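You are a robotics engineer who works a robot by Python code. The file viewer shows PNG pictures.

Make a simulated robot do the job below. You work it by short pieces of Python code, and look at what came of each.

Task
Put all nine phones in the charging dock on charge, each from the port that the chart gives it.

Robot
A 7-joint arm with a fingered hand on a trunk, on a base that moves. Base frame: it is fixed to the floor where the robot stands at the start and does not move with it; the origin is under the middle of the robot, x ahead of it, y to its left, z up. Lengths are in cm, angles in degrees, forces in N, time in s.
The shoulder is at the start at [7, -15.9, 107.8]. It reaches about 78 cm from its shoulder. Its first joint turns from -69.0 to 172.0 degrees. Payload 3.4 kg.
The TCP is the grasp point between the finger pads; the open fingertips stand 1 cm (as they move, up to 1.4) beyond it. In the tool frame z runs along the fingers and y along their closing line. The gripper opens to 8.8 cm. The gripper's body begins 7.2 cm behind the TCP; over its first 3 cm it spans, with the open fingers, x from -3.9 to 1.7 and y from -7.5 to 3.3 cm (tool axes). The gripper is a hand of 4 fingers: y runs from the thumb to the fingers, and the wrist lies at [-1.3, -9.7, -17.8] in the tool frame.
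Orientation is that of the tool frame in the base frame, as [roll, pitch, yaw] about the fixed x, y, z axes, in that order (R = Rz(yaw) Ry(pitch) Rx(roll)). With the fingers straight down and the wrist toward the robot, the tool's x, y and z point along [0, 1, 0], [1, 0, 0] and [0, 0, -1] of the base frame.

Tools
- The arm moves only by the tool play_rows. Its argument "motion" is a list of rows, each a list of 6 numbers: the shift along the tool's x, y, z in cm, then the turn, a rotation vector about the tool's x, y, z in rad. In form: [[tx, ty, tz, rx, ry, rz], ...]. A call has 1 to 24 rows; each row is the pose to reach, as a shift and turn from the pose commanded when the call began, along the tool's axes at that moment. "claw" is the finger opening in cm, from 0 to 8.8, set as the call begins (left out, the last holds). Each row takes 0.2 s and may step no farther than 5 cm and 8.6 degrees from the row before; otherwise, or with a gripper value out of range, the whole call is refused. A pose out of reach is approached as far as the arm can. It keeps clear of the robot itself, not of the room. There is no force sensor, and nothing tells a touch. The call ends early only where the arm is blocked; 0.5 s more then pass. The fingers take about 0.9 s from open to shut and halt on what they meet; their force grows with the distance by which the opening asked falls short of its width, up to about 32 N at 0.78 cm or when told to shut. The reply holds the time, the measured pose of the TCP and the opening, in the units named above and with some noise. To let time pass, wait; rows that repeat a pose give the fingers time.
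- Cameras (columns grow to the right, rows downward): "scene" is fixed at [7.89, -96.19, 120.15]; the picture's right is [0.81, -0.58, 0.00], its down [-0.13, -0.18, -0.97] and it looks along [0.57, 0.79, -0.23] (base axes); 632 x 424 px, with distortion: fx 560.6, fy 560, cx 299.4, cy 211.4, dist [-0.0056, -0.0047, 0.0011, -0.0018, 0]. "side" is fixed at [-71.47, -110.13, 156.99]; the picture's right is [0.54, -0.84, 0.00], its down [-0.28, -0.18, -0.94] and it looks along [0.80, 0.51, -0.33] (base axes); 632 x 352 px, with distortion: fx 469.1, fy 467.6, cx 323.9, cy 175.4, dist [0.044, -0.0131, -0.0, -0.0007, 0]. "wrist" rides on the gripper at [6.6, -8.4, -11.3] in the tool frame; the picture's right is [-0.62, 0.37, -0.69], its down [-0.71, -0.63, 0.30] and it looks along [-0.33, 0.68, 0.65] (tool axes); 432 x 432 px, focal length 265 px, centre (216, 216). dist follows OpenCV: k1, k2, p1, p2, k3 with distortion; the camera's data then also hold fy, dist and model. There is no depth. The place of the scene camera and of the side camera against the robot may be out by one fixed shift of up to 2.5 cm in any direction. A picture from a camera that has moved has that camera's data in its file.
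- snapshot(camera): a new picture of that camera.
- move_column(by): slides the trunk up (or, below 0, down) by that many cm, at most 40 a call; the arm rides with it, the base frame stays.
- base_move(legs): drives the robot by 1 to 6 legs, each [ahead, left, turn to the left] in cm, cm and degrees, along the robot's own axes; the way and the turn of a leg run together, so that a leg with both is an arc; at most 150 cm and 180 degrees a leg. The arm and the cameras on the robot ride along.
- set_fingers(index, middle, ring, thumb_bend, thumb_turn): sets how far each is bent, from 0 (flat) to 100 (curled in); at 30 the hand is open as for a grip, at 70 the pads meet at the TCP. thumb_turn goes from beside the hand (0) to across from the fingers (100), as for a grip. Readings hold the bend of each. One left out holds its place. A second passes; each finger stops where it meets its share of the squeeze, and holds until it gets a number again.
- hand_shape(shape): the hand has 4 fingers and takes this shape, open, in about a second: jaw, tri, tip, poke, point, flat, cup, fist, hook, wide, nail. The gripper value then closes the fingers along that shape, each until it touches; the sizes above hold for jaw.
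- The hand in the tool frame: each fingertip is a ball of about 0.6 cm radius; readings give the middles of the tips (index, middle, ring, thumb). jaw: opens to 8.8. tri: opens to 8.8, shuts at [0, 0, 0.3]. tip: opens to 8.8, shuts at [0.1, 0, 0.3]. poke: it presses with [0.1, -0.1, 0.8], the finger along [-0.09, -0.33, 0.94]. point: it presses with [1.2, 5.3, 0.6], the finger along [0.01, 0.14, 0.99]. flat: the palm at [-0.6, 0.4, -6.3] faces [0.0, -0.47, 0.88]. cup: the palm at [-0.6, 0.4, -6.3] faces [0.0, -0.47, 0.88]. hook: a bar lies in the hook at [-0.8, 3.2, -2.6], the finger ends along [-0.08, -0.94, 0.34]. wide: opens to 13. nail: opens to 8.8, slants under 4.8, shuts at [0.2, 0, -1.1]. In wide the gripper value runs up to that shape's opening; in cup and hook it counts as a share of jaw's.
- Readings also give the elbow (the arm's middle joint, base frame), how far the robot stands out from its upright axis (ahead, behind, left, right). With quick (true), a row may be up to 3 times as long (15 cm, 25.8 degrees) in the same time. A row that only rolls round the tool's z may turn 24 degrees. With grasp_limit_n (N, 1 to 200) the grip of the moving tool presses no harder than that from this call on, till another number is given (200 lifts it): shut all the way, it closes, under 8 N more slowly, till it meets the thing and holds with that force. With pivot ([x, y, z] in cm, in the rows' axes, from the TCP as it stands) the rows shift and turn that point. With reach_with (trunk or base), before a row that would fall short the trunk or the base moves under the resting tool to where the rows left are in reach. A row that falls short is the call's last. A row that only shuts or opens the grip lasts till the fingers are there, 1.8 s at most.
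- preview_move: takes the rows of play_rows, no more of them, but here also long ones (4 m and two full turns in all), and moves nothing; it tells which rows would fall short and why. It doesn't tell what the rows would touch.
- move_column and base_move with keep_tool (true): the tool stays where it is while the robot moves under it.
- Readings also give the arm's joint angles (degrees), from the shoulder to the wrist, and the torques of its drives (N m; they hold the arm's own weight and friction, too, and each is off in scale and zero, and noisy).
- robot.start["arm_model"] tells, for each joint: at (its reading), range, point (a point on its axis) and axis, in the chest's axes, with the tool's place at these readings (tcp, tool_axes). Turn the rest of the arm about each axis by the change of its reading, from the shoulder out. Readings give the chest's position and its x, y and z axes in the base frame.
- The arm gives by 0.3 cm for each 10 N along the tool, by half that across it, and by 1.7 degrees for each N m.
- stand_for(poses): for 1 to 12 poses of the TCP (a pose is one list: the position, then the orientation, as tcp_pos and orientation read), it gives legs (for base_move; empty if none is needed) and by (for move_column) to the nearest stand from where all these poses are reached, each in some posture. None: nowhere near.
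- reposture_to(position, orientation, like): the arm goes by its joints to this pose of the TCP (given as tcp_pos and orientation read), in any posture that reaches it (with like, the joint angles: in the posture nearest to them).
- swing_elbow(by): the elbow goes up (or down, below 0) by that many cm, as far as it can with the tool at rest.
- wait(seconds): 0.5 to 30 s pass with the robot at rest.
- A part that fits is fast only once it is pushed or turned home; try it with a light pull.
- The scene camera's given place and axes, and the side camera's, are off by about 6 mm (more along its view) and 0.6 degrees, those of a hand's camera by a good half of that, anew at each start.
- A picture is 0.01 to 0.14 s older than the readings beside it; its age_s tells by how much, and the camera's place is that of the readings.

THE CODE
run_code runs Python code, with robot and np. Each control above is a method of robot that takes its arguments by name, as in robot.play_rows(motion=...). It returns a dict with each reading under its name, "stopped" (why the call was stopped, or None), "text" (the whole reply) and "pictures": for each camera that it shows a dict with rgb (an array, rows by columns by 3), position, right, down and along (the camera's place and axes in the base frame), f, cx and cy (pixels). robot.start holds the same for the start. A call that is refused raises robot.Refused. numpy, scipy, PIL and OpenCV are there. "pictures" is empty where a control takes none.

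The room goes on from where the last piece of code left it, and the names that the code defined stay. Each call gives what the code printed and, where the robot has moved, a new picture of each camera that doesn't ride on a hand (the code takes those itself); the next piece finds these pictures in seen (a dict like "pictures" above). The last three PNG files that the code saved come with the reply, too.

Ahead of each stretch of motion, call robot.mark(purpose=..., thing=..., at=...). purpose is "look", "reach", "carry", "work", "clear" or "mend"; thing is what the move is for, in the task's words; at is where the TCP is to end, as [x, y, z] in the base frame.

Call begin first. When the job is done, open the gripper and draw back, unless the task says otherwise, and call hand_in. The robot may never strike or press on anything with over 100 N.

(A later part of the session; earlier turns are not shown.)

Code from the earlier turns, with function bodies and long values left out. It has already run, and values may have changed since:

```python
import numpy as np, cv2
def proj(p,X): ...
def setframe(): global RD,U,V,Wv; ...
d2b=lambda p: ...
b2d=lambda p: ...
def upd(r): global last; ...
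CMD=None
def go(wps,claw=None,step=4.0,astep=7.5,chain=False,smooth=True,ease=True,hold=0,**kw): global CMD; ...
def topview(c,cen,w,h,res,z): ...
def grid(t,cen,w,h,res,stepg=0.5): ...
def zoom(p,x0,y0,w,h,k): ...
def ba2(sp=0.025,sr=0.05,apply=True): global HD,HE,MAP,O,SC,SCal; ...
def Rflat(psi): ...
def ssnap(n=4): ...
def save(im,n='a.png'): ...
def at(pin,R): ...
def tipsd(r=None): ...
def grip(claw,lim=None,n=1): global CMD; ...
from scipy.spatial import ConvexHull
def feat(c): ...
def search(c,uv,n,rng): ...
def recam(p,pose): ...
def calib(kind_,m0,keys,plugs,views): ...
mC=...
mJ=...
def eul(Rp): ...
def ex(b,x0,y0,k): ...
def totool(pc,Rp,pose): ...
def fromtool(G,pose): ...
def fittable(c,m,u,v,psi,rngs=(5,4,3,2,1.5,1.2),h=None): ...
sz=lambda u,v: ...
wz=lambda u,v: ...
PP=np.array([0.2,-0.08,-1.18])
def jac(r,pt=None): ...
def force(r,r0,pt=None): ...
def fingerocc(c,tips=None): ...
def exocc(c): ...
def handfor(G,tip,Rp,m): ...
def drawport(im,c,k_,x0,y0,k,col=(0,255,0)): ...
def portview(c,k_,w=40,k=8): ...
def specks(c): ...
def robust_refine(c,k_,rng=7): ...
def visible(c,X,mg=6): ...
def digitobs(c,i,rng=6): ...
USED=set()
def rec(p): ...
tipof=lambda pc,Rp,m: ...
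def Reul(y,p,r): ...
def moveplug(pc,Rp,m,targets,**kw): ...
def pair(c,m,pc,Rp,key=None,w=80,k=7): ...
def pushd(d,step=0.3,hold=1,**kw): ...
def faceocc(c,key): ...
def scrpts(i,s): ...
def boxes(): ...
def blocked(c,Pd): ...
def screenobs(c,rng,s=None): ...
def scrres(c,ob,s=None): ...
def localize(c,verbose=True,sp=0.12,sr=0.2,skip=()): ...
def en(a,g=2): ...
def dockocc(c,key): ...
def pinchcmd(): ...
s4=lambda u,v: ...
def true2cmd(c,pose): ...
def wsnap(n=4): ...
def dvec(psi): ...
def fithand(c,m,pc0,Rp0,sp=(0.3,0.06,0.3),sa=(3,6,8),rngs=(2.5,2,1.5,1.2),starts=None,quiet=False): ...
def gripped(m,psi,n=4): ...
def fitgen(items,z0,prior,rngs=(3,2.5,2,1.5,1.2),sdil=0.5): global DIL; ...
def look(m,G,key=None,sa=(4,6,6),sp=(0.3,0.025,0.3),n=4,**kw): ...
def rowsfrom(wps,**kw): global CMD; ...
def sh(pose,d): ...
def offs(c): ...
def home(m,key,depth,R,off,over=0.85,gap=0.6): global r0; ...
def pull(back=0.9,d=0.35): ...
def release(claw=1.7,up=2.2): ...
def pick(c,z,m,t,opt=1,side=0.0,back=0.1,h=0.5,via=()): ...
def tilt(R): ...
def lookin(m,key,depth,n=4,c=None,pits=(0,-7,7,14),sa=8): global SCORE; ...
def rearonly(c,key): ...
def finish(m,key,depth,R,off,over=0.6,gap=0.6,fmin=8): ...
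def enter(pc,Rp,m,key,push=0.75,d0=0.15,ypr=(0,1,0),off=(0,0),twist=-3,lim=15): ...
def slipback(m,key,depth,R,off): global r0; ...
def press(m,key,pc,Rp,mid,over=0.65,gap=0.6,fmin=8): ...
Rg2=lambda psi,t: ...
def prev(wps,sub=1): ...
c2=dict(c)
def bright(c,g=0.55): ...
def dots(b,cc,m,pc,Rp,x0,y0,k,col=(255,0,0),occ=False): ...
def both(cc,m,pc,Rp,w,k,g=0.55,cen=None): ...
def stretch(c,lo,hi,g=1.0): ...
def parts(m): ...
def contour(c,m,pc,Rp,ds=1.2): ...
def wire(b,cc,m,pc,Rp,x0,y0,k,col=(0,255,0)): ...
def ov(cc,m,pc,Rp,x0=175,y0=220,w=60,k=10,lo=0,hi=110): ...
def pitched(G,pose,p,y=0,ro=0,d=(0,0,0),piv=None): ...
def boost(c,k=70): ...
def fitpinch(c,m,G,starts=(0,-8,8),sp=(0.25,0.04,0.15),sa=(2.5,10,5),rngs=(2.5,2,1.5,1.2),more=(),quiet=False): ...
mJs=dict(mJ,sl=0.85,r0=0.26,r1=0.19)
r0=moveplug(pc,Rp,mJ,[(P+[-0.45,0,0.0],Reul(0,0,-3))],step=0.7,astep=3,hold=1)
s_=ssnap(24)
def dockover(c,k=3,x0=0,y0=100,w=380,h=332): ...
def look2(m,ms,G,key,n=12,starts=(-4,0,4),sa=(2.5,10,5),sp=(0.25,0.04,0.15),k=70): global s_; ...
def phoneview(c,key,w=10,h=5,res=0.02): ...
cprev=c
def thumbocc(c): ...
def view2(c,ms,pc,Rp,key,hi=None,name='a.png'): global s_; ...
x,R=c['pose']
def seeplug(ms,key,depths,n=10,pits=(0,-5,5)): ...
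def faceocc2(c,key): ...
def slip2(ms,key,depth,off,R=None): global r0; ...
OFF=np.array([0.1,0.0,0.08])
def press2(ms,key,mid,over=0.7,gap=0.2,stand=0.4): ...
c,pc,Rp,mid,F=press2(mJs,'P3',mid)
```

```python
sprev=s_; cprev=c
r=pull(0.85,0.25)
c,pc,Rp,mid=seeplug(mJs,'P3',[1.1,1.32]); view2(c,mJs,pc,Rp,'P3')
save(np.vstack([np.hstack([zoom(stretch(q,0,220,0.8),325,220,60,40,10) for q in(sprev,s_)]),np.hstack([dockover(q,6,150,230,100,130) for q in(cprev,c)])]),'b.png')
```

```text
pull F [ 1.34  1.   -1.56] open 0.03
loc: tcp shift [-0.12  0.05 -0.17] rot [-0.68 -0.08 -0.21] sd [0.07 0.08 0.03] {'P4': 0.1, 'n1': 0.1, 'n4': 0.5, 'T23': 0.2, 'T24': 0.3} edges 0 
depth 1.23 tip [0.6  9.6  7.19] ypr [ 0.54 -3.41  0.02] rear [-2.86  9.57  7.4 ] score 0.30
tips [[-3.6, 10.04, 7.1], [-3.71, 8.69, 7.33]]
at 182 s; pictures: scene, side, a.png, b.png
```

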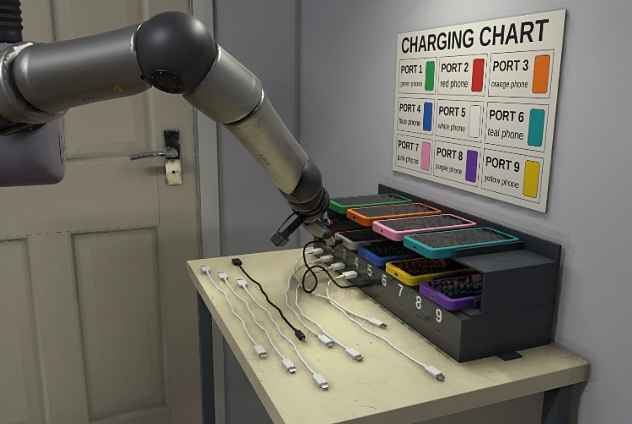

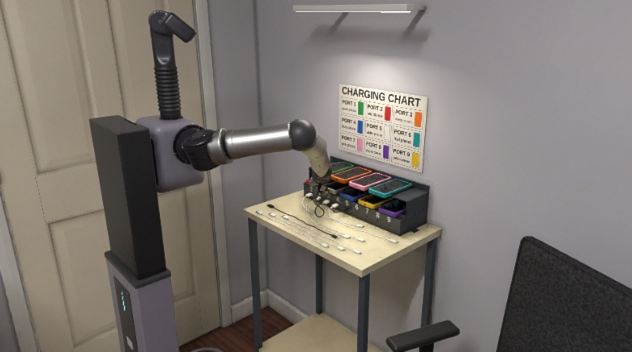

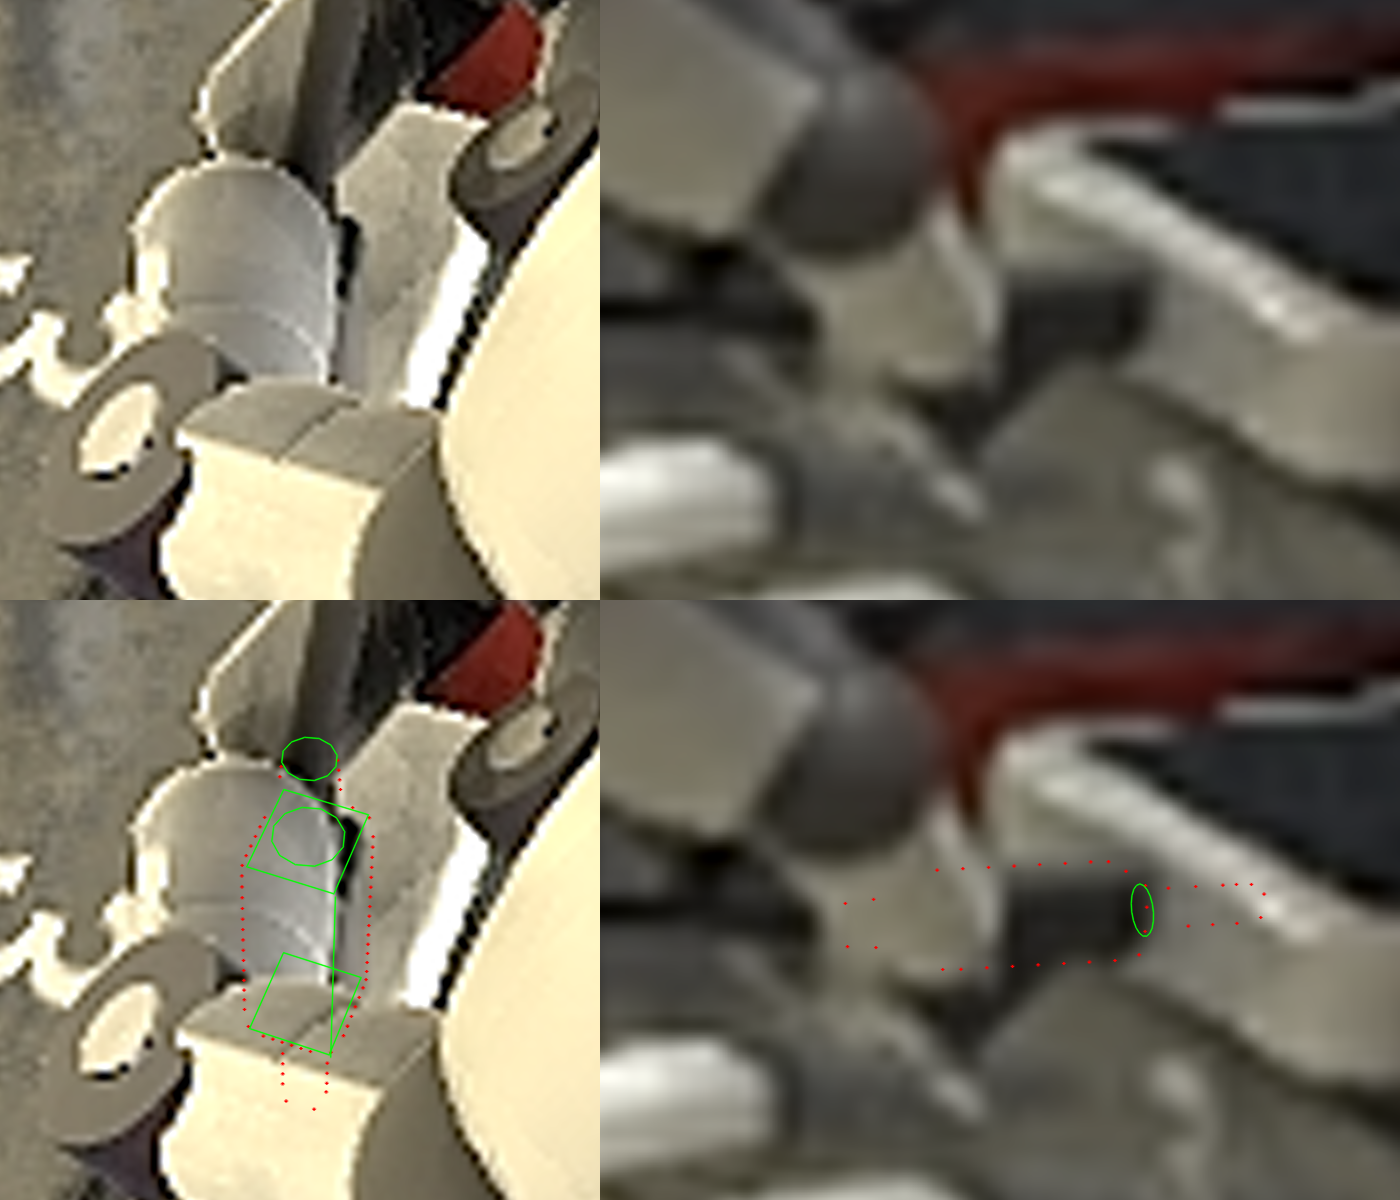

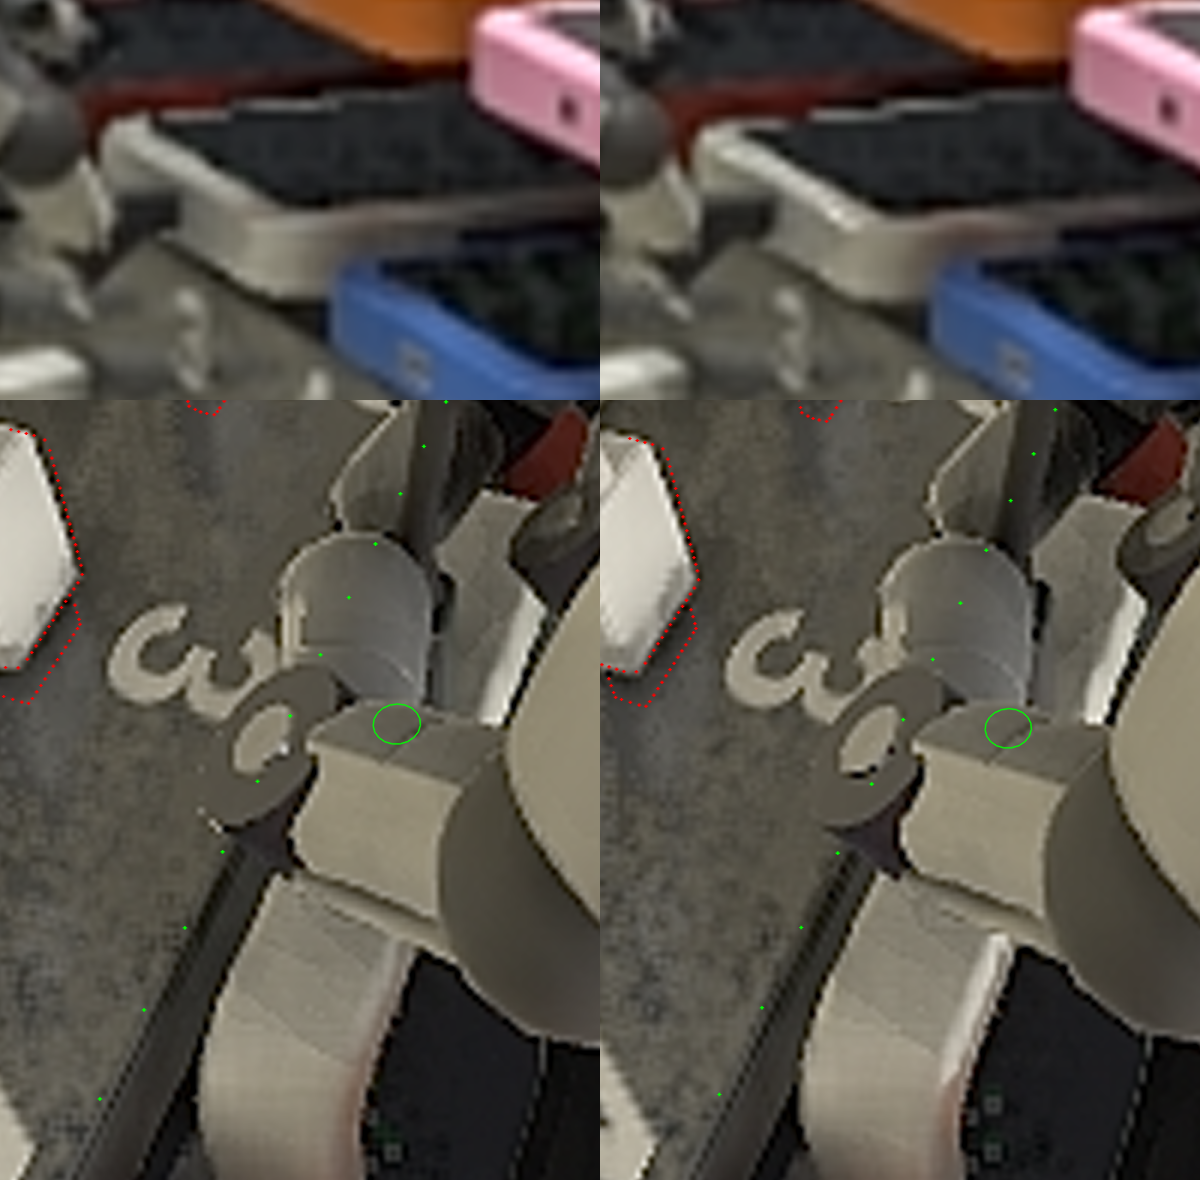

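```python
USED.add('P3')
robot.mark(purpose='clear',thing='round plug in the white phone',at=[float(x) for x in CMD[0]+RD@np.array([-0.5,0,2.2])])
release(claw=2.1)
hv=at([-13.8,-13.2,2.8],Rg2(-85,30))
robot.mark(purpose='reach',thing='small plug of the cable from port 2',at=[float(x) for x in hv[0]])
r0=go([at([-6.5,7,11.5],Rg2(-10,36)),at([-12,-6,9],Rg2(-60,30)),hv],chain=True,hold=1)
c=fingerocc(localize(wsnap(8),sr=0.3))
z=fittable(c,mC,-13.8,-13.0,-85); zD=fittable(c,mJ,-16.55,-10.4,-88)
t=grid(topview(c,(-15,-12),12,10,0.014,0.3),(-15,-12),12,10,0.014)
s_=ssnap(12)
save(np.hstack([zoom(c,0,0,432,432,2),cv2.resize(t,(1036,864))])); save(zoom(bright(s_,0.75),190,180,260,220,5),'b.png'); S_front=(s_,c['pose'],last['fingertips']); C_front=c
```

```text
rows 13 t 187.2 tcp [-13.82 -13.9    1.69] err [-0.17  0.06 -0.19] ang 0.43 open 2.09 q [123, 68, 16, 115, 20, 49, -109]
loc: tcp shift [-0.08  0.11  0.04] rot [-0.15 -0.   -0.18] sd [0.08 0.09 0.06] {'D6': 0.2, 'D7': 0.0, 'P7': 0.1, 'P8': 0.1, 'n6': 0.6, 'n7': 0.4} edges 0 
on table [-13.85 -13.14 -82.61] sd [0.01 0.03 0.93] rms 0.28
on table [-16.58 -10.33 -90.79] sd [0.   0.01 0.3 ] rms 0.18
at 187 s; pictures: scene, side, a.png, b.png
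```

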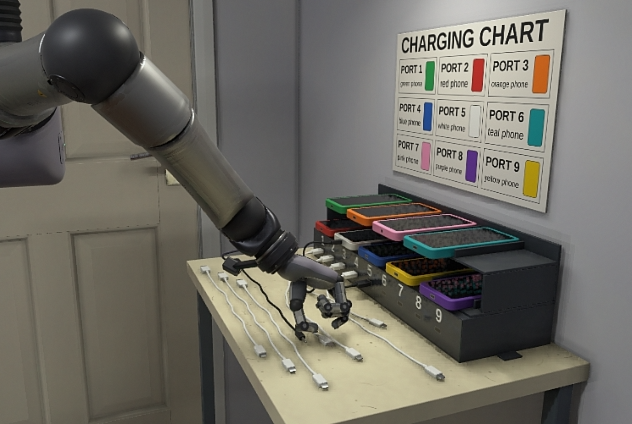

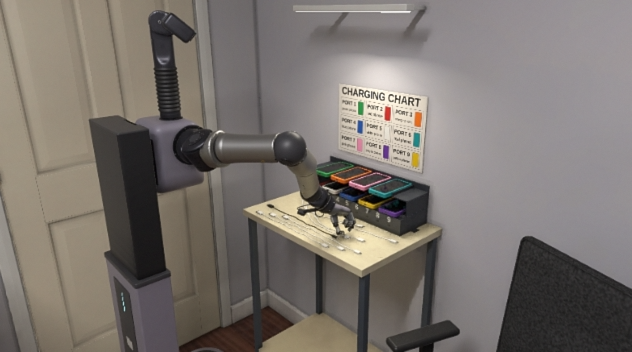

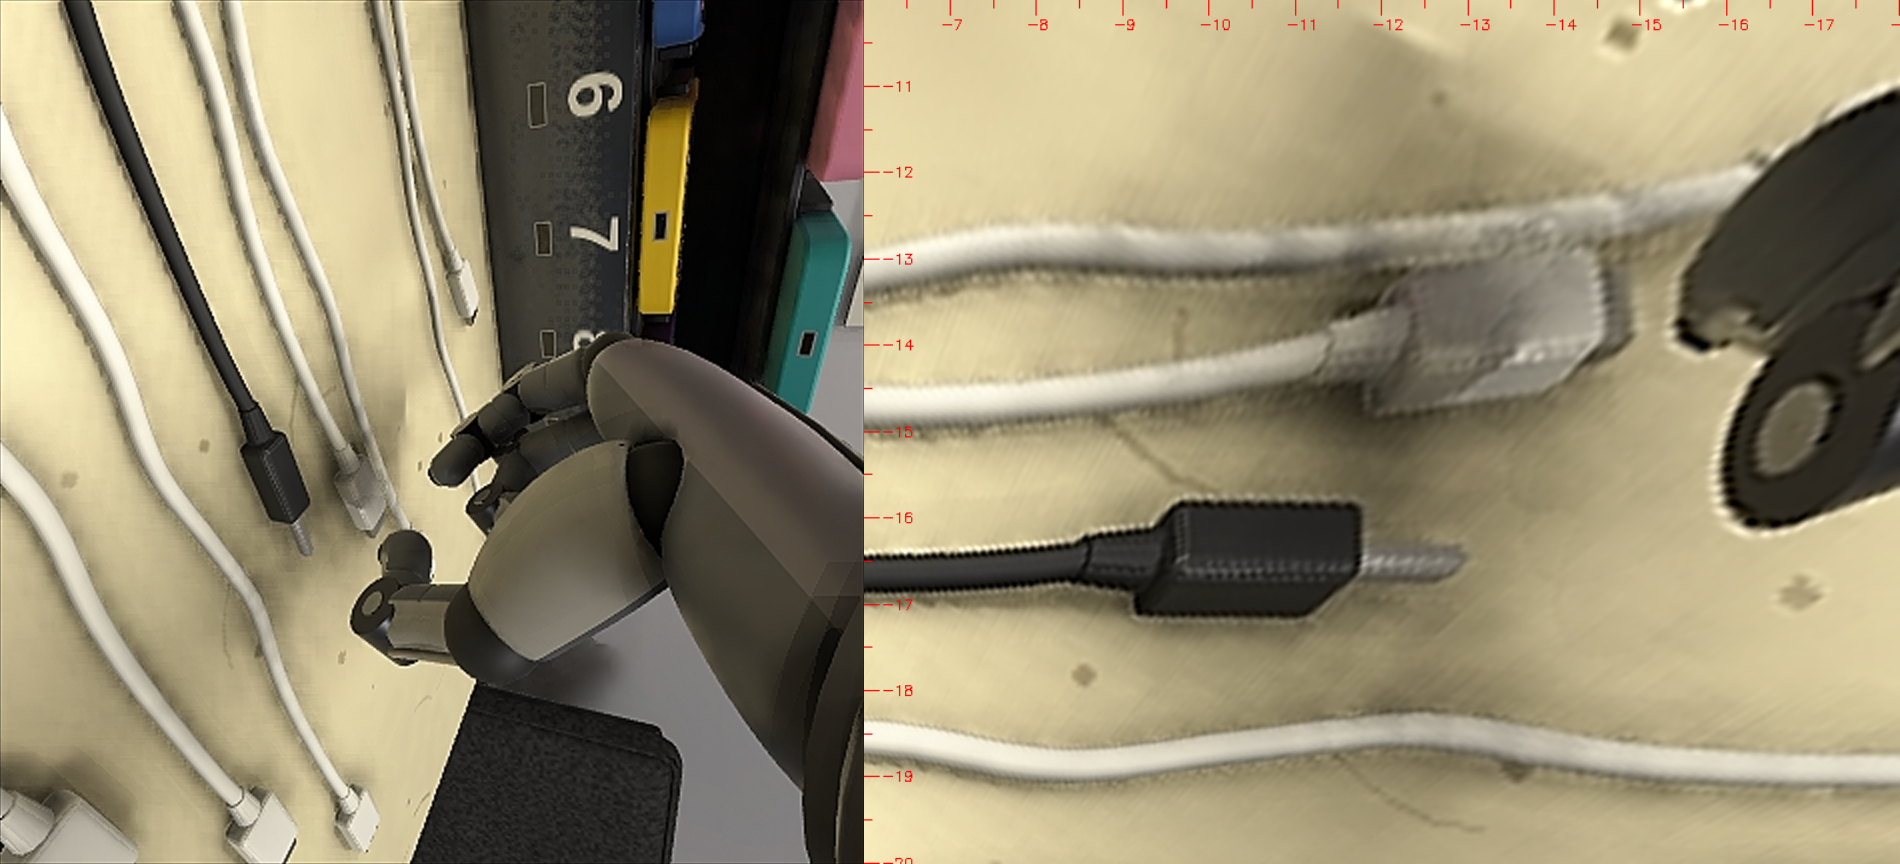

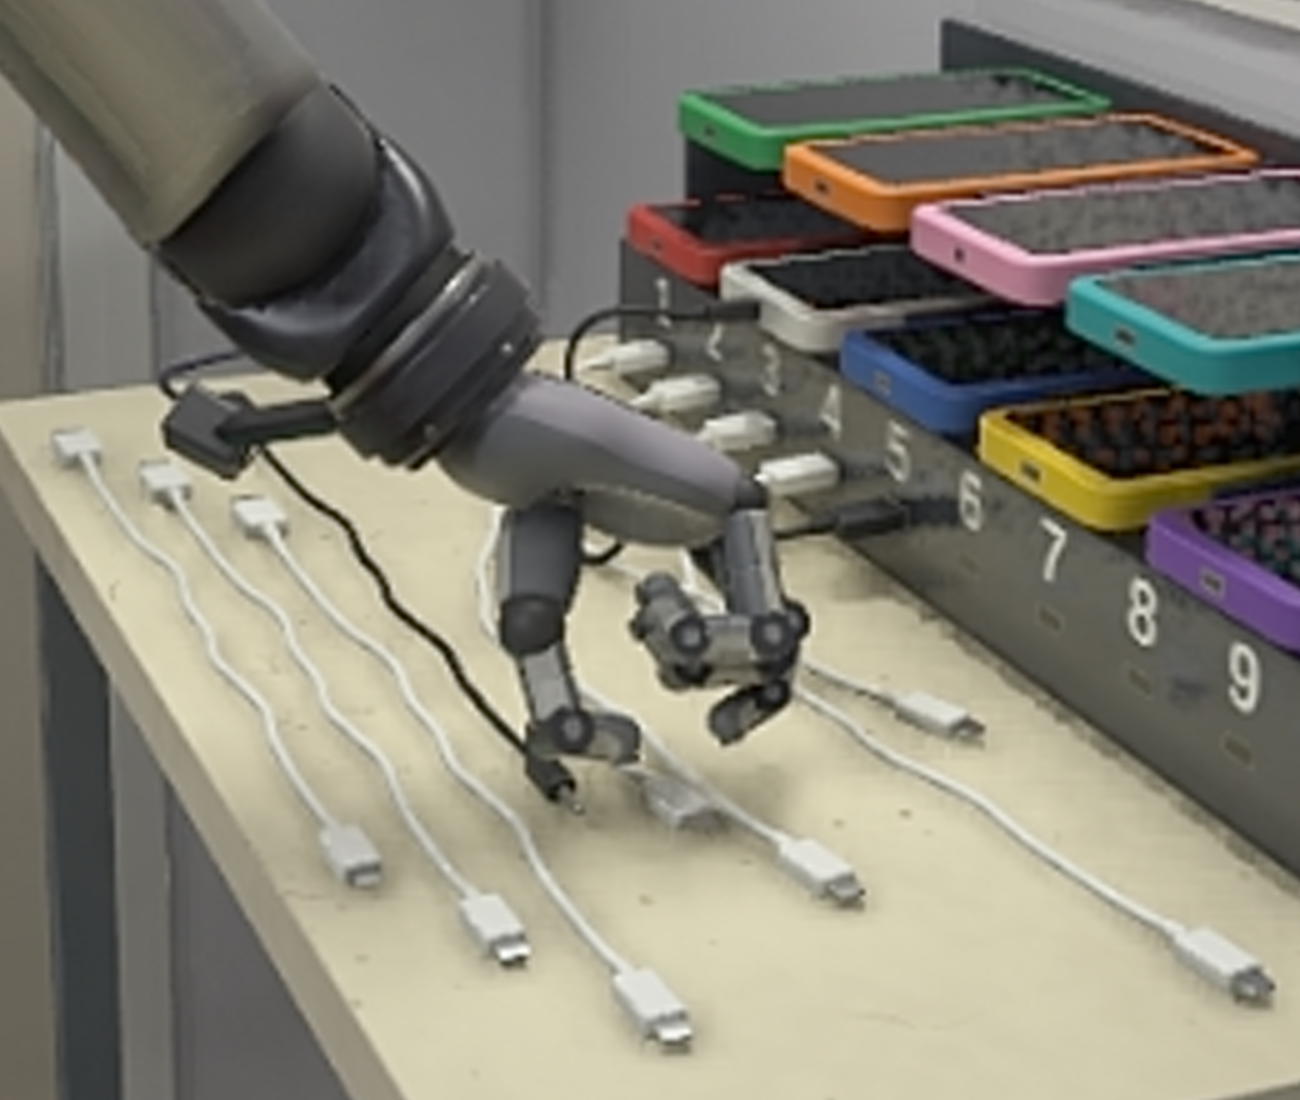

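```python
mCs=dict(mC,sl=0.85,r0=0.25,r1=0.19)
# check the strain relief model on the plug lying on the table
pcE,RpE=d2b([z[0],z[1],mC['T']/2]),Rflat(z[2]); uv=proj(c,pcE)[0]
ims=[ov(c,mCs,pcE,RpE,x0=int(uv[0]-32),y0=int(uv[1]-34),w=60,k=7,hi=230)]
x,R=c2['pose']
for t_ in (10,20,28):
    a=np.radians(t_); d=np.array([-np.cos(a),0,np.sin(a)]); up=np.array([-np.sin(a),0,-np.cos(a)]); Rt=np.array([d,np.cross(up,d),up]).T
    pt=np.array([0.22,-0.2,-1.13])-0.35*up+0.25*d
    ims.append(ov(c2,mCs,x+R@pt,R@Rt,x0=180,y0=225,w=60,k=7,hi=200))
save(np.hstack(ims))
```

```text
at 187 s; pictures: a.png
```

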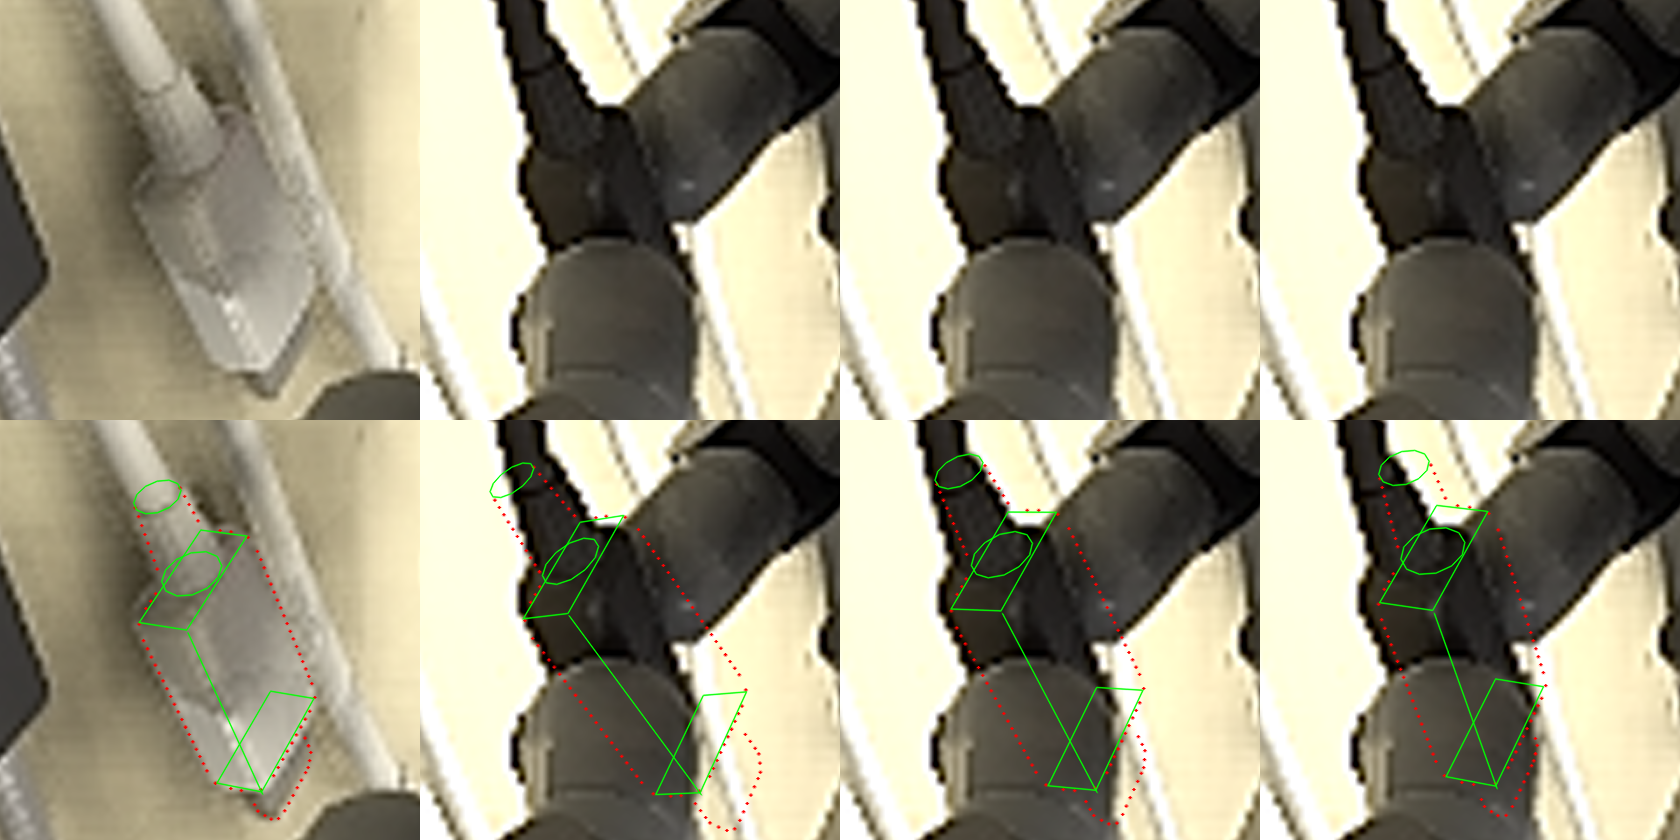

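```python
def pick2(c,z,ms,t,side=0.0,back=0.25,h=0.5,fwd=0.0,via=()):
    psi=z[2]; R=Rg2(psi,t); g=np.array([z[0],z[1],0])-back*dvec(psi)+side*dvec(psi-90)
    w=[at(g+[0,0,1.6]+fwd*dvec(psi),R)]+([at(g+[0,0,0.8]+fwd*dvec(psi),R)] if fwd else [])+[at(g+[0,0,h],R)]
    r=go([true2cmd(c,q) for q in list(via)+w],step=0.9,astep=5,chain=True); print('down',tipsd().round(2).tolist(),force(r,r0,PP)[0])
    r=grip(0,5,n=3); print(force(r,r0,PP)[0])
    c=localize(wsnap(8),sr=0.3); c['occ']=[thumbocc(c)]; x,R=c['pose']; mid=b2d(x+R@c['tips'][[0,3]].mean(0)); lat=dvec(psi-90)
    if ms['l']>1.2: boost(c)
    p0=np.array([z[0],z[1],ms['T']/2+0.03]); p0=p0+lat*((mid-p0)@lat)
    pc,Rp=fithand(c,ms,d2b(p0),Rflat(psi),sp=(0.2,0.15,0.06),sa=(4,3,5)); G=totool(pc,Rp,c['pose']); print('plug',b2d(pc),eul(Rp),'inhand',G[0],'tips mid',mid)
    s_=ssnap(8); uv=proj(s_,pc)[0]; uw=proj(c,pc)[0]
    save(np.hstack([ov(c,ms,pc,Rp,x0=int(uw[0]-37),y0=int(uw[1]-37),w=75,k=6,hi=230),zoom(bright(s_,0.75),uv[0]-45,uv[1]-55,90,90,10)]))
    return c,pc,Rp,G
c,pc,Rp,G=pick2(c,z,mCs,21,side=0.22,back=0.25,fwd=0.35)
```

```text
rows 4 t 188.5 tcp [-13.66 -13.86  -0.08] err [ 0.04 -0.19  0.3 ] ang 0.35 open 2.18 q [122, 70, 16, 111, 20, 37, -108]
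down [[-12.14, -13.1, 0.9], [-15.37, -13.45, 0.96]] [-2.05 -4.92 11.6 ]
grip t 190.3 None open 1.16 tips [0.25, 1.1, -1.12] [0.22, -1.0, -1.25] dock [[-12.54, -12.73, 0.91], [-14.62, -12.98, 1.03]]
[ 2.05 -1.84 10.47]
loc: tcp shift [-0.07  0.03 -0.07] rot [-0.04  0.13 -0.03] sd [0.1  0.09 0.07] {'D6': 0.1, 'D7': 0.0, 'P7': 0.1, 'n6': 0.6, 'n7': 0.3} edges 0 
fit d [-0.11  0.09  0.01  0.18 -0.86 -0.45] sd [1.89 1.49 1.75] rms 0.16 score 0.71
plug [-13.54 -12.99   0.34] [-83.06   0.86   0.18] inhand [ 0.28  0.14 -0.6 ] tips mid [-13.65 -12.83   0.9 ]
at 190 s; pictures: scene, side, a.png
```

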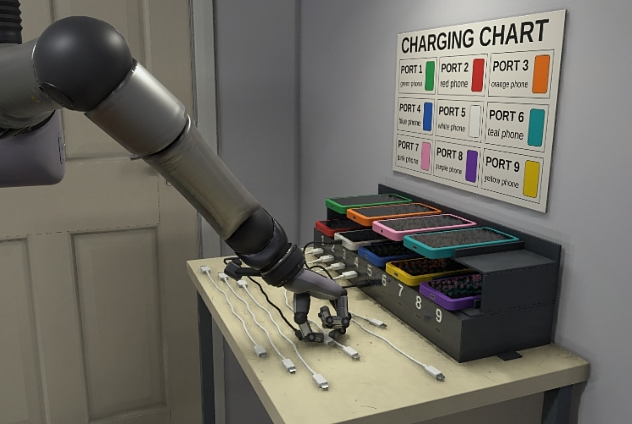

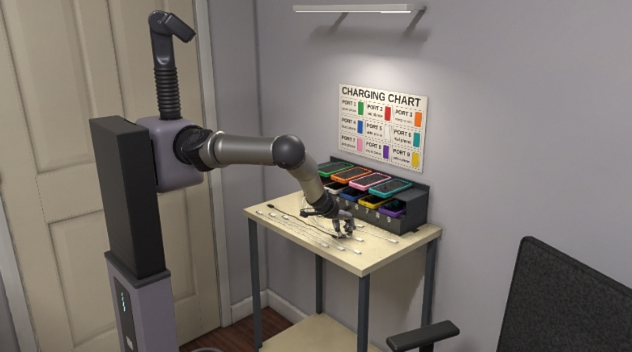

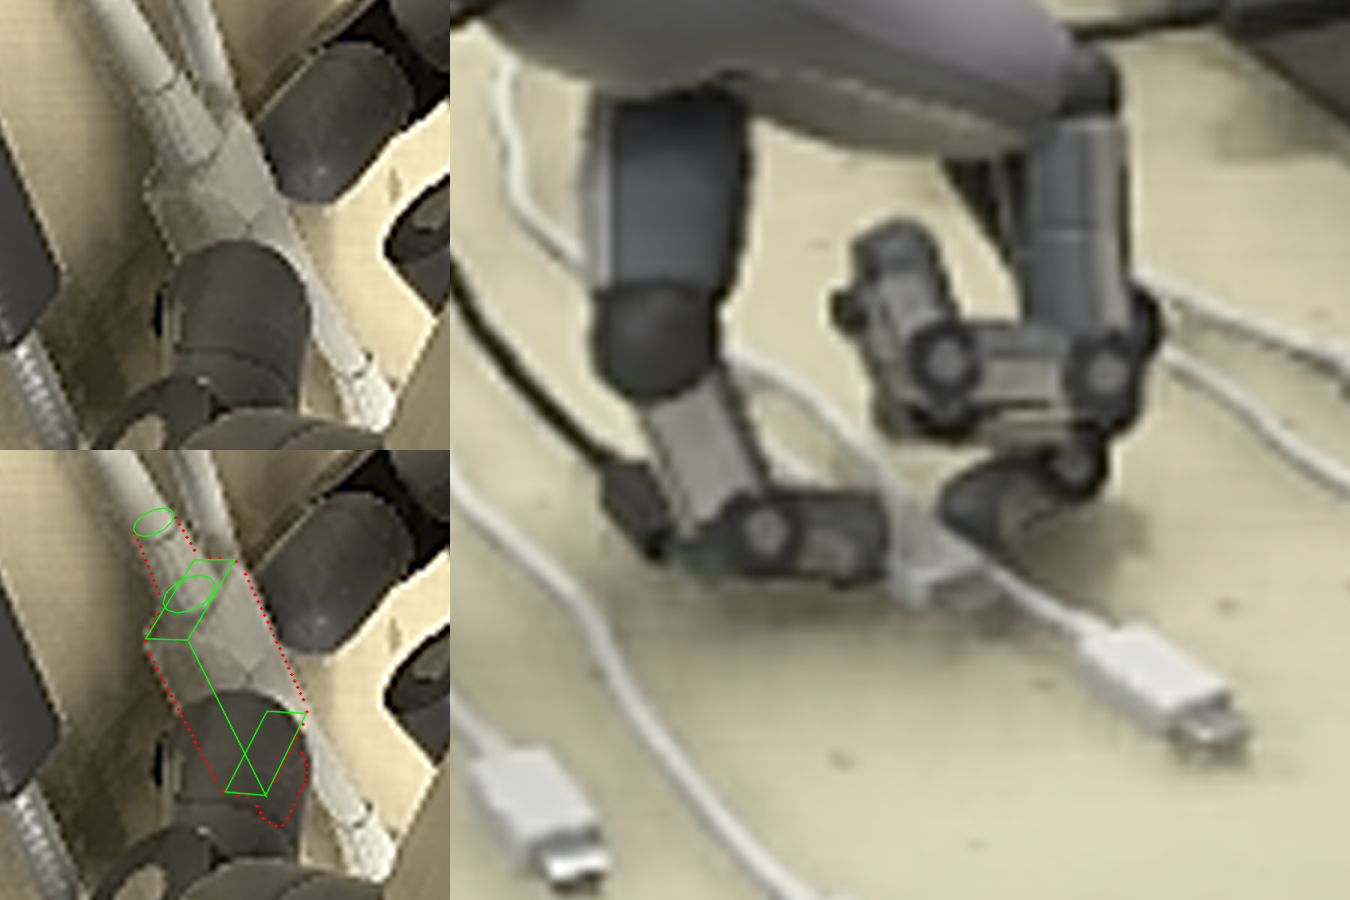

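```python
tg=handfor(G,MAP['P1']+[-2.0,0,0.1],Reul(0,0,0),mC)
robot.mark(purpose='carry',thing='small plug to the red phone',at=[float(x) for x in tg[0]])
s=CMD
r=rowsfrom([sh(s,[0,0,0.6]),sh(s,[0,0,1.3])]); print(last['opening'],last['fingertips'][0],last['fingertips'][3])
def look3(ms,G,n=8,starts=(0,-8,8),sa=(3,10,5),sp=(0.2,0.12,0.15),quiet=False):
    c=localize(wsnap(n),sr=0.3); c['occ']=[thumbocc(c)]
    if ms['l']>1.2: boost(c)
    pc,Rp,G2=fitpinch(c,ms,G,starts=starts,quiet=quiet,sa=sa,sp=sp); print('inhand',G2[0],'tips',c['tips'][[0,3]].round(2).tolist())
    global s_
    s_=ssnap(8); uv=proj(s_,pc)[0]; uw=proj(c,pc)[0]; x0,y0=int(uv[0]-30),int(uv[1]-15); a=zoom(bright(s_,0.75),x0,y0,60,30,16)
    save(np.hstack([ov(c,ms,pc,Rp,x0=int(uw[0]-30),y0=int(uw[1]-32),w=60,k=8,hi=230 if ms['l']<1.2 else 110),np.vstack([a,dots(a.copy(),s_,ms,pc,Rp,x0,y0,16)])]))
    return c,pc,Rp,G2
c,pc,Rp,G2=look3(mCs,G)
```

```text
0.99 [0.35, 1.11, -1.12] [0.17, -1.07, -1.24]
loc: tcp shift [-0.08  0.1  -0.08] rot [-0.15  0.11 -0.1 ] sd [0.09 0.09 0.06] {'D6': 0.2, 'D7': 0.1, 'P7': 0.1, 'P8': 0.1, 'n6': 0.6, 'n7': 0.2} edges 0 
0 -> [ 0.01 -0.06 -0.08 -0.33  0.9  -1.54] sd [1.81 1.79 2.13] score 0.62 dil 0.49 tip [-13.69 -14.79   1.28]
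-8 -> [ 0.02 -0.04 -0.05 -0.2  -0.53 -0.26] sd [1.78 1.73 2.73] score 0.37 dil -0.26 tip [-13.66 -14.78   1.27]
8 -> [ 0.01 -0.06 -0.08 -0.33  0.9  -1.54] sd [1.81 1.79 2.13] score 0.62 dil 0.49 tip [-13.69 -14.79   1.28]
tip [-13.69 -14.79   1.28] ypr [-83.44   1.38  -1.56] score 0.62
inhand [ 0.29  0.07 -0.51] tips [[0.35, 1.11, -1.12], [0.17, -1.07, -1.24]]
at 191 s; pictures: scene, side, a.png
```

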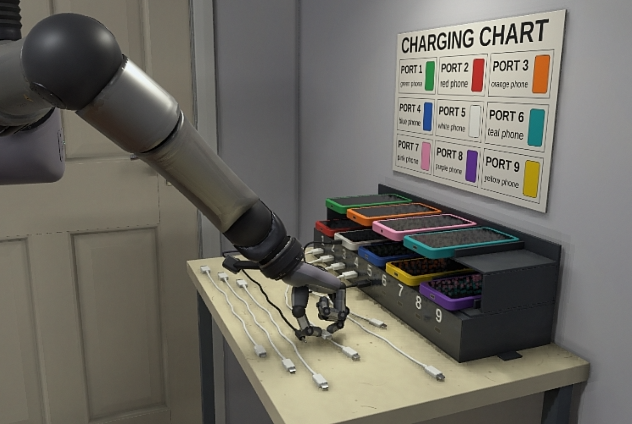

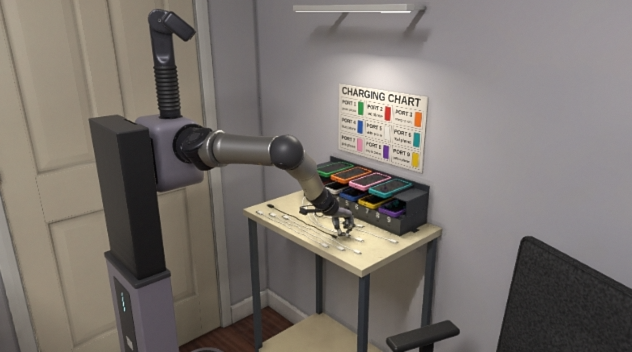

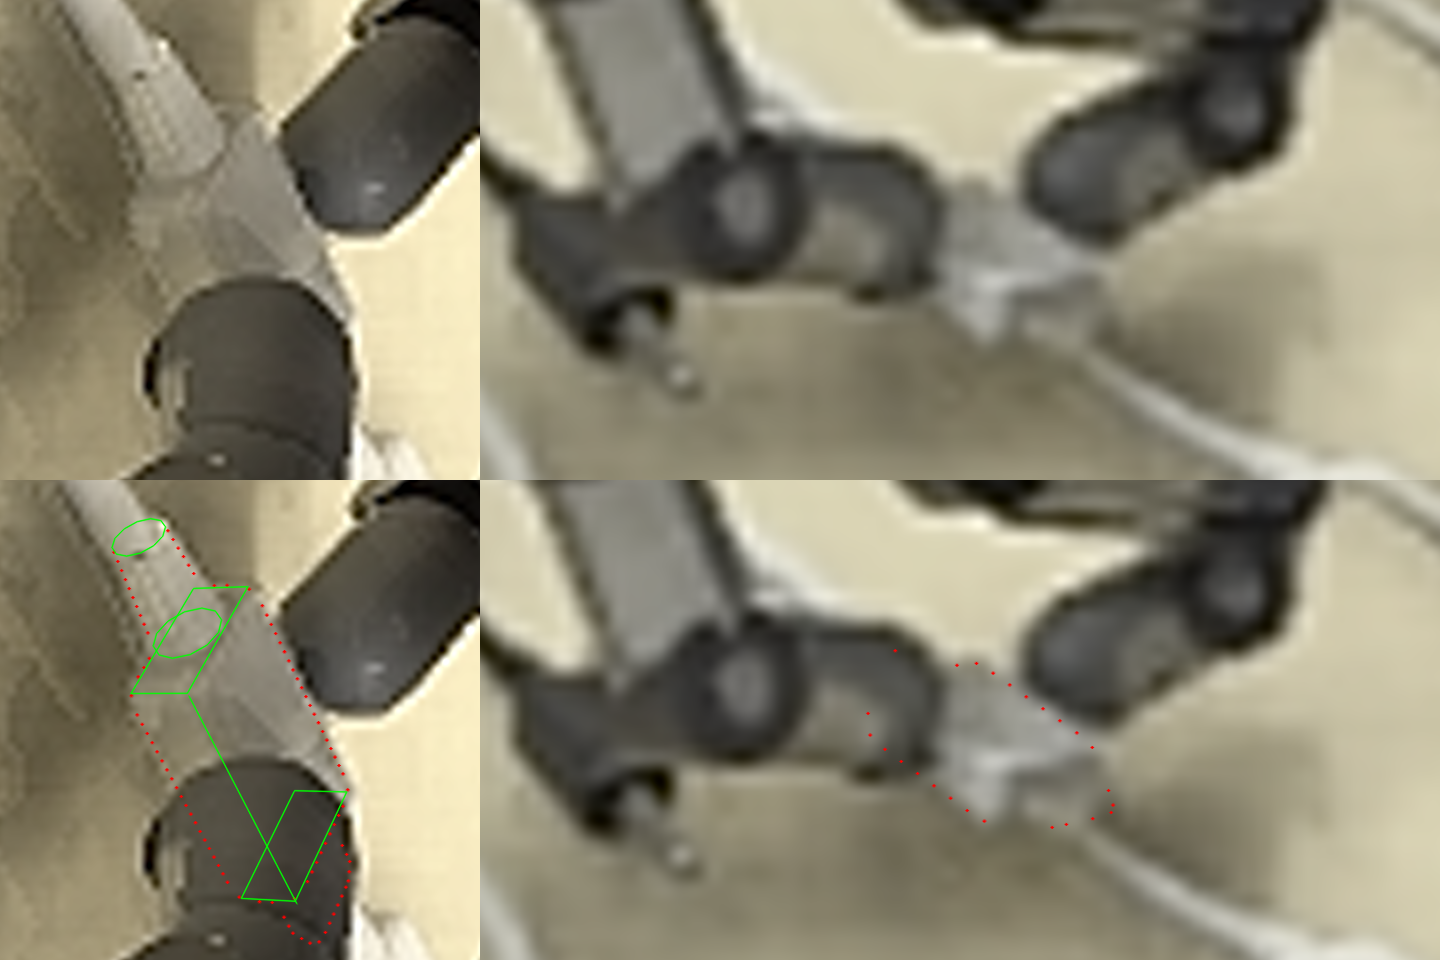

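```python
robot.mark(purpose='mend',thing='grip on the small plug',at=[float(x) for x in CMD[0]+RD@np.array([-0.55,-0.8,-1.35])])
s=CMD
r=rowsfrom([sh(s,[-0.4,-0.6,-0.3]),sh(s,[-0.55,-0.8,-0.8]),sh(s,[-0.55,-0.8,-1.35]),sh(s,[-0.55,-0.8,-1.35])]); print(tipsd().round(2).tolist(),force(r,r0,PP)[0],last['opening'],last['fingertips'][0],last['fingertips'][3])
Gd=(G2[0]+np.array([-0.12,0,-0.3]),G2[1])
c,pc,Rp,G3=look3(mCs,Gd); x,R=c['pose']; print(b2d(pc),b2d(x+c['tips'][[0,3]]@R.T))
```

```text
[[-13.39, -13.73, 0.8], [-15.43, -13.95, 0.91]] [-4.92 -2.19 12.22] 1.05 [0.25, 0.97, -1.09] [0.25, -1.08, -1.22]
loc: tcp shift [-0.15  0.09 -0.07] rot [-0.09  0.17  0.01] sd [0.12 0.09 0.09] {'D6': 0.1, 'D7': 0.0, 'P7': 0.1, 'n6': 0.8, 'n7': 0.3} edges 0 
0 -> [ 0.01 -0.07 -0.09  0.03 -2.32 -1.58] sd [1.53 1.34 2.25] score 0.68 dil 0.67 tip [-14.28 -15.69   0.36]
-8 -> [-0.03 -0.02 -0.05 -1.01 -1.47 -1.89] sd [1.75 1.55 2.9 ] score 0.36 dil -0.39 tip [-14.26 -15.65   0.43]
8 -> [ 0.01 -0.06 -0.08 -0.05 -1.92 -2.41] sd [1.54 1.44 2.57] score 0.62 dil 0.61 tip [-14.28 -15.68   0.37]
tip [-14.28 -15.69   0.36] ypr [-83.25  -0.68  -2.98] score 0.68
inhand [ 0.21 -0.01 -0.7 ] tips [[0.25, 0.97, -1.09], [0.25, -1.08, -1.22]]
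[-14.49 -13.95   0.38] [[-13.54 -13.64   0.73]
 [-15.58 -13.86   0.84]]
at 192 s; pictures: scene, side, a.png
```

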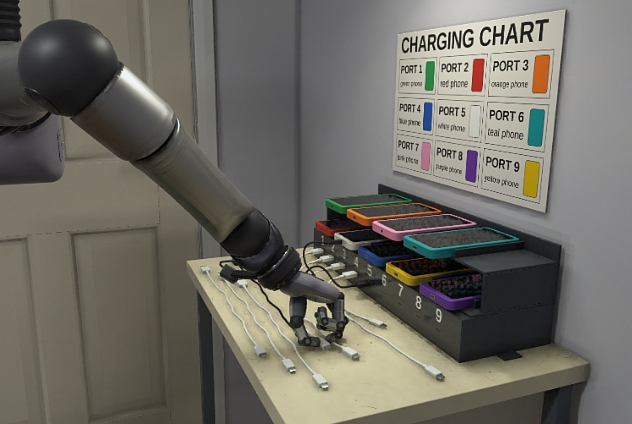

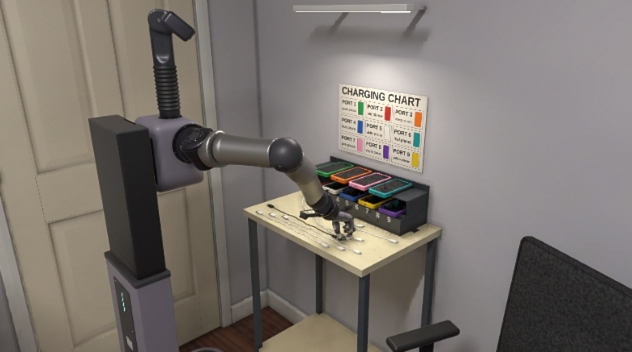

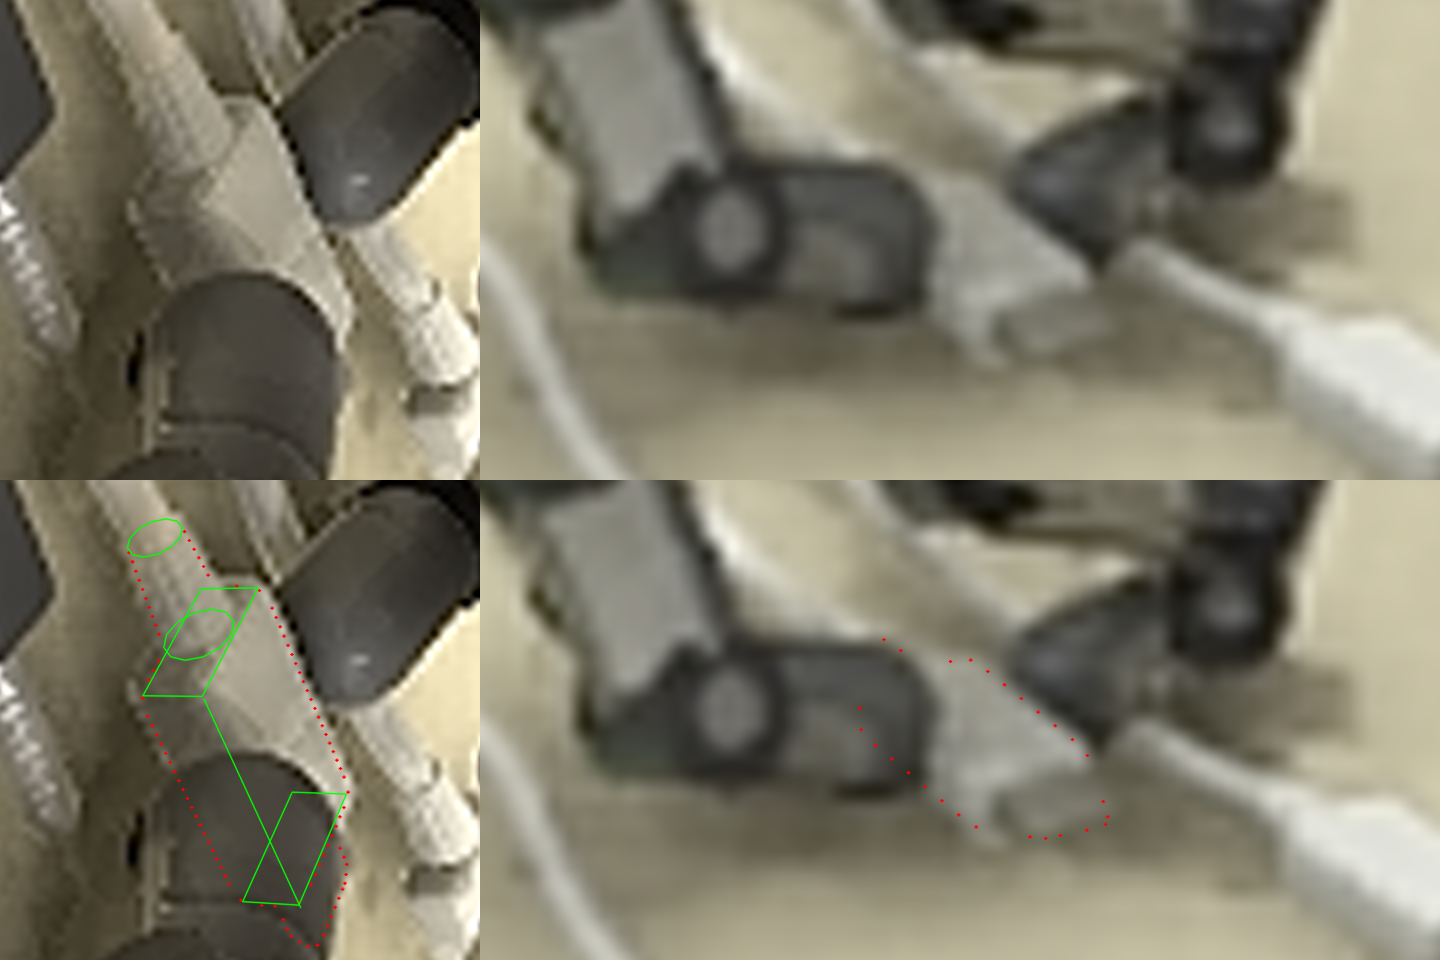

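```python
G=G3; P=MAP['P1']
tg=handfor(G,P+[-1.8,0,0.1],Reul(0,1,0),mC); print(b2d(tg[0]),tilt(tg[1]))
robot.mark(purpose='carry',thing='small plug to the red phone',at=[float(x) for x in tg[0]])
W_=[at([-20,-6,7],Rg2(-75,21)),at([-21,9,10],Rg2(-42,21)),at([-13,19.5,9.5],Rg2(-10,22)),tg]
prev(W_,2)
```

```text
[-3.72 19.24  6.76] 22.962673356612157
every row is in reach
fingertips at the last pose, as now bent (base frame): [[70.9, -12.0, 92.6], [70.1, -13.3, 96.3], [71.0, -13.7, 97.5], [70.5, -14.0, 92.7]]
at 192 s; pictures: scene, side
```

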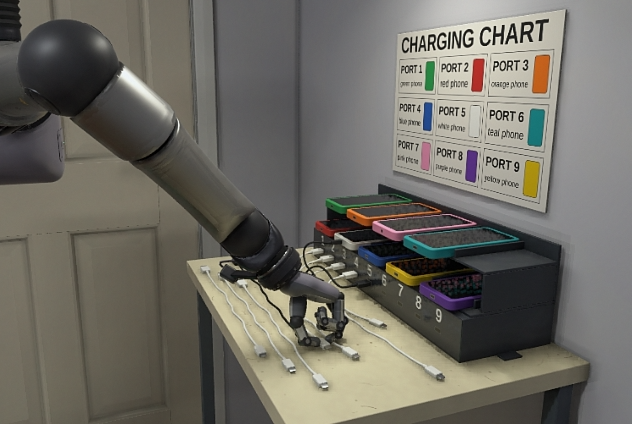

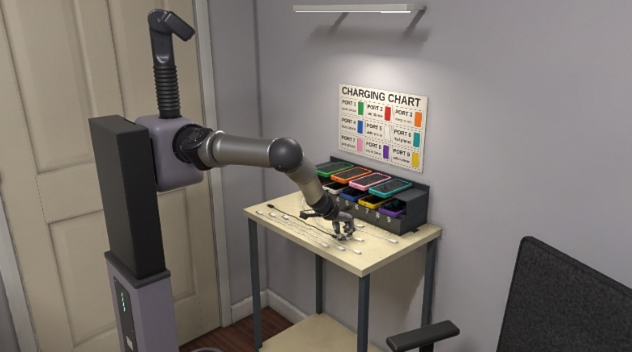

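```python
s=CMD
r=rowsfrom([sh(s,[0,0,0.7]),sh(s,[0,0,1.6])]); print(last['opening'],last['fingertips'][0],last['fingertips'][3])
if last['opening']>0.5:
    r0=go(W_,chain=True,step=3.5,hold=1,claw=0,grasp_limit_n=7)
    c,pc,Rp,G2=look3(mCs,G,n=12); save(dockover(c,2,0,0,432,432),'b.png')
```

```text
1.01 [0.25, 0.97, -1.09] [0.19, -1.02, -1.23]
rows 16 t 196.9 tcp [-3.81 19.27  6.83] err [-0.09  0.03  0.07] ang 0.45 open 0.0 q [112, 26, 34, 90, 13, -17, -124]
loc: tcp shift [-0.03  0.06 -0.12] rot [-0.52 -0.13 -0.12] sd [0.08 0.08 0.02] {'P2': 0.2, 'n2': 0.2, 'T23': 0.1, 'T22': 0.1, 'T24': 0.1} edges 17 0.48
0 -> [-0.1   0.01 -0.04 -0.2  -1.96  0.14] sd [1.98 4.91 3.  ] score 0.11 dil 0.08 tip [-2.65 19.28  7.18]
-8 -> [-0.05  0.   -0.03 -0.12 -0.97 -0.07] sd [1.98 5.11 3.03] score 0.09 dil 0.00 tip [-2.6  19.28  7.23]
8 -> [ 0.   -0.01 -0.01  0.08  1.14 -0.05] sd [1.97 5.07 3.09] score 0.09 dil 0.06 tip [-2.54 19.28  7.32]
tip [-2.65 19.28  7.18] ypr [-0.03 -1.5   0.57] score 0.11
inhand [ 0.32 -0.   -0.7 ] tips [[0.32, 0.43, -1.0], [0.26, -0.45, -1.13]]
at 197 s; pictures: scene, side, a.png, b.png
```

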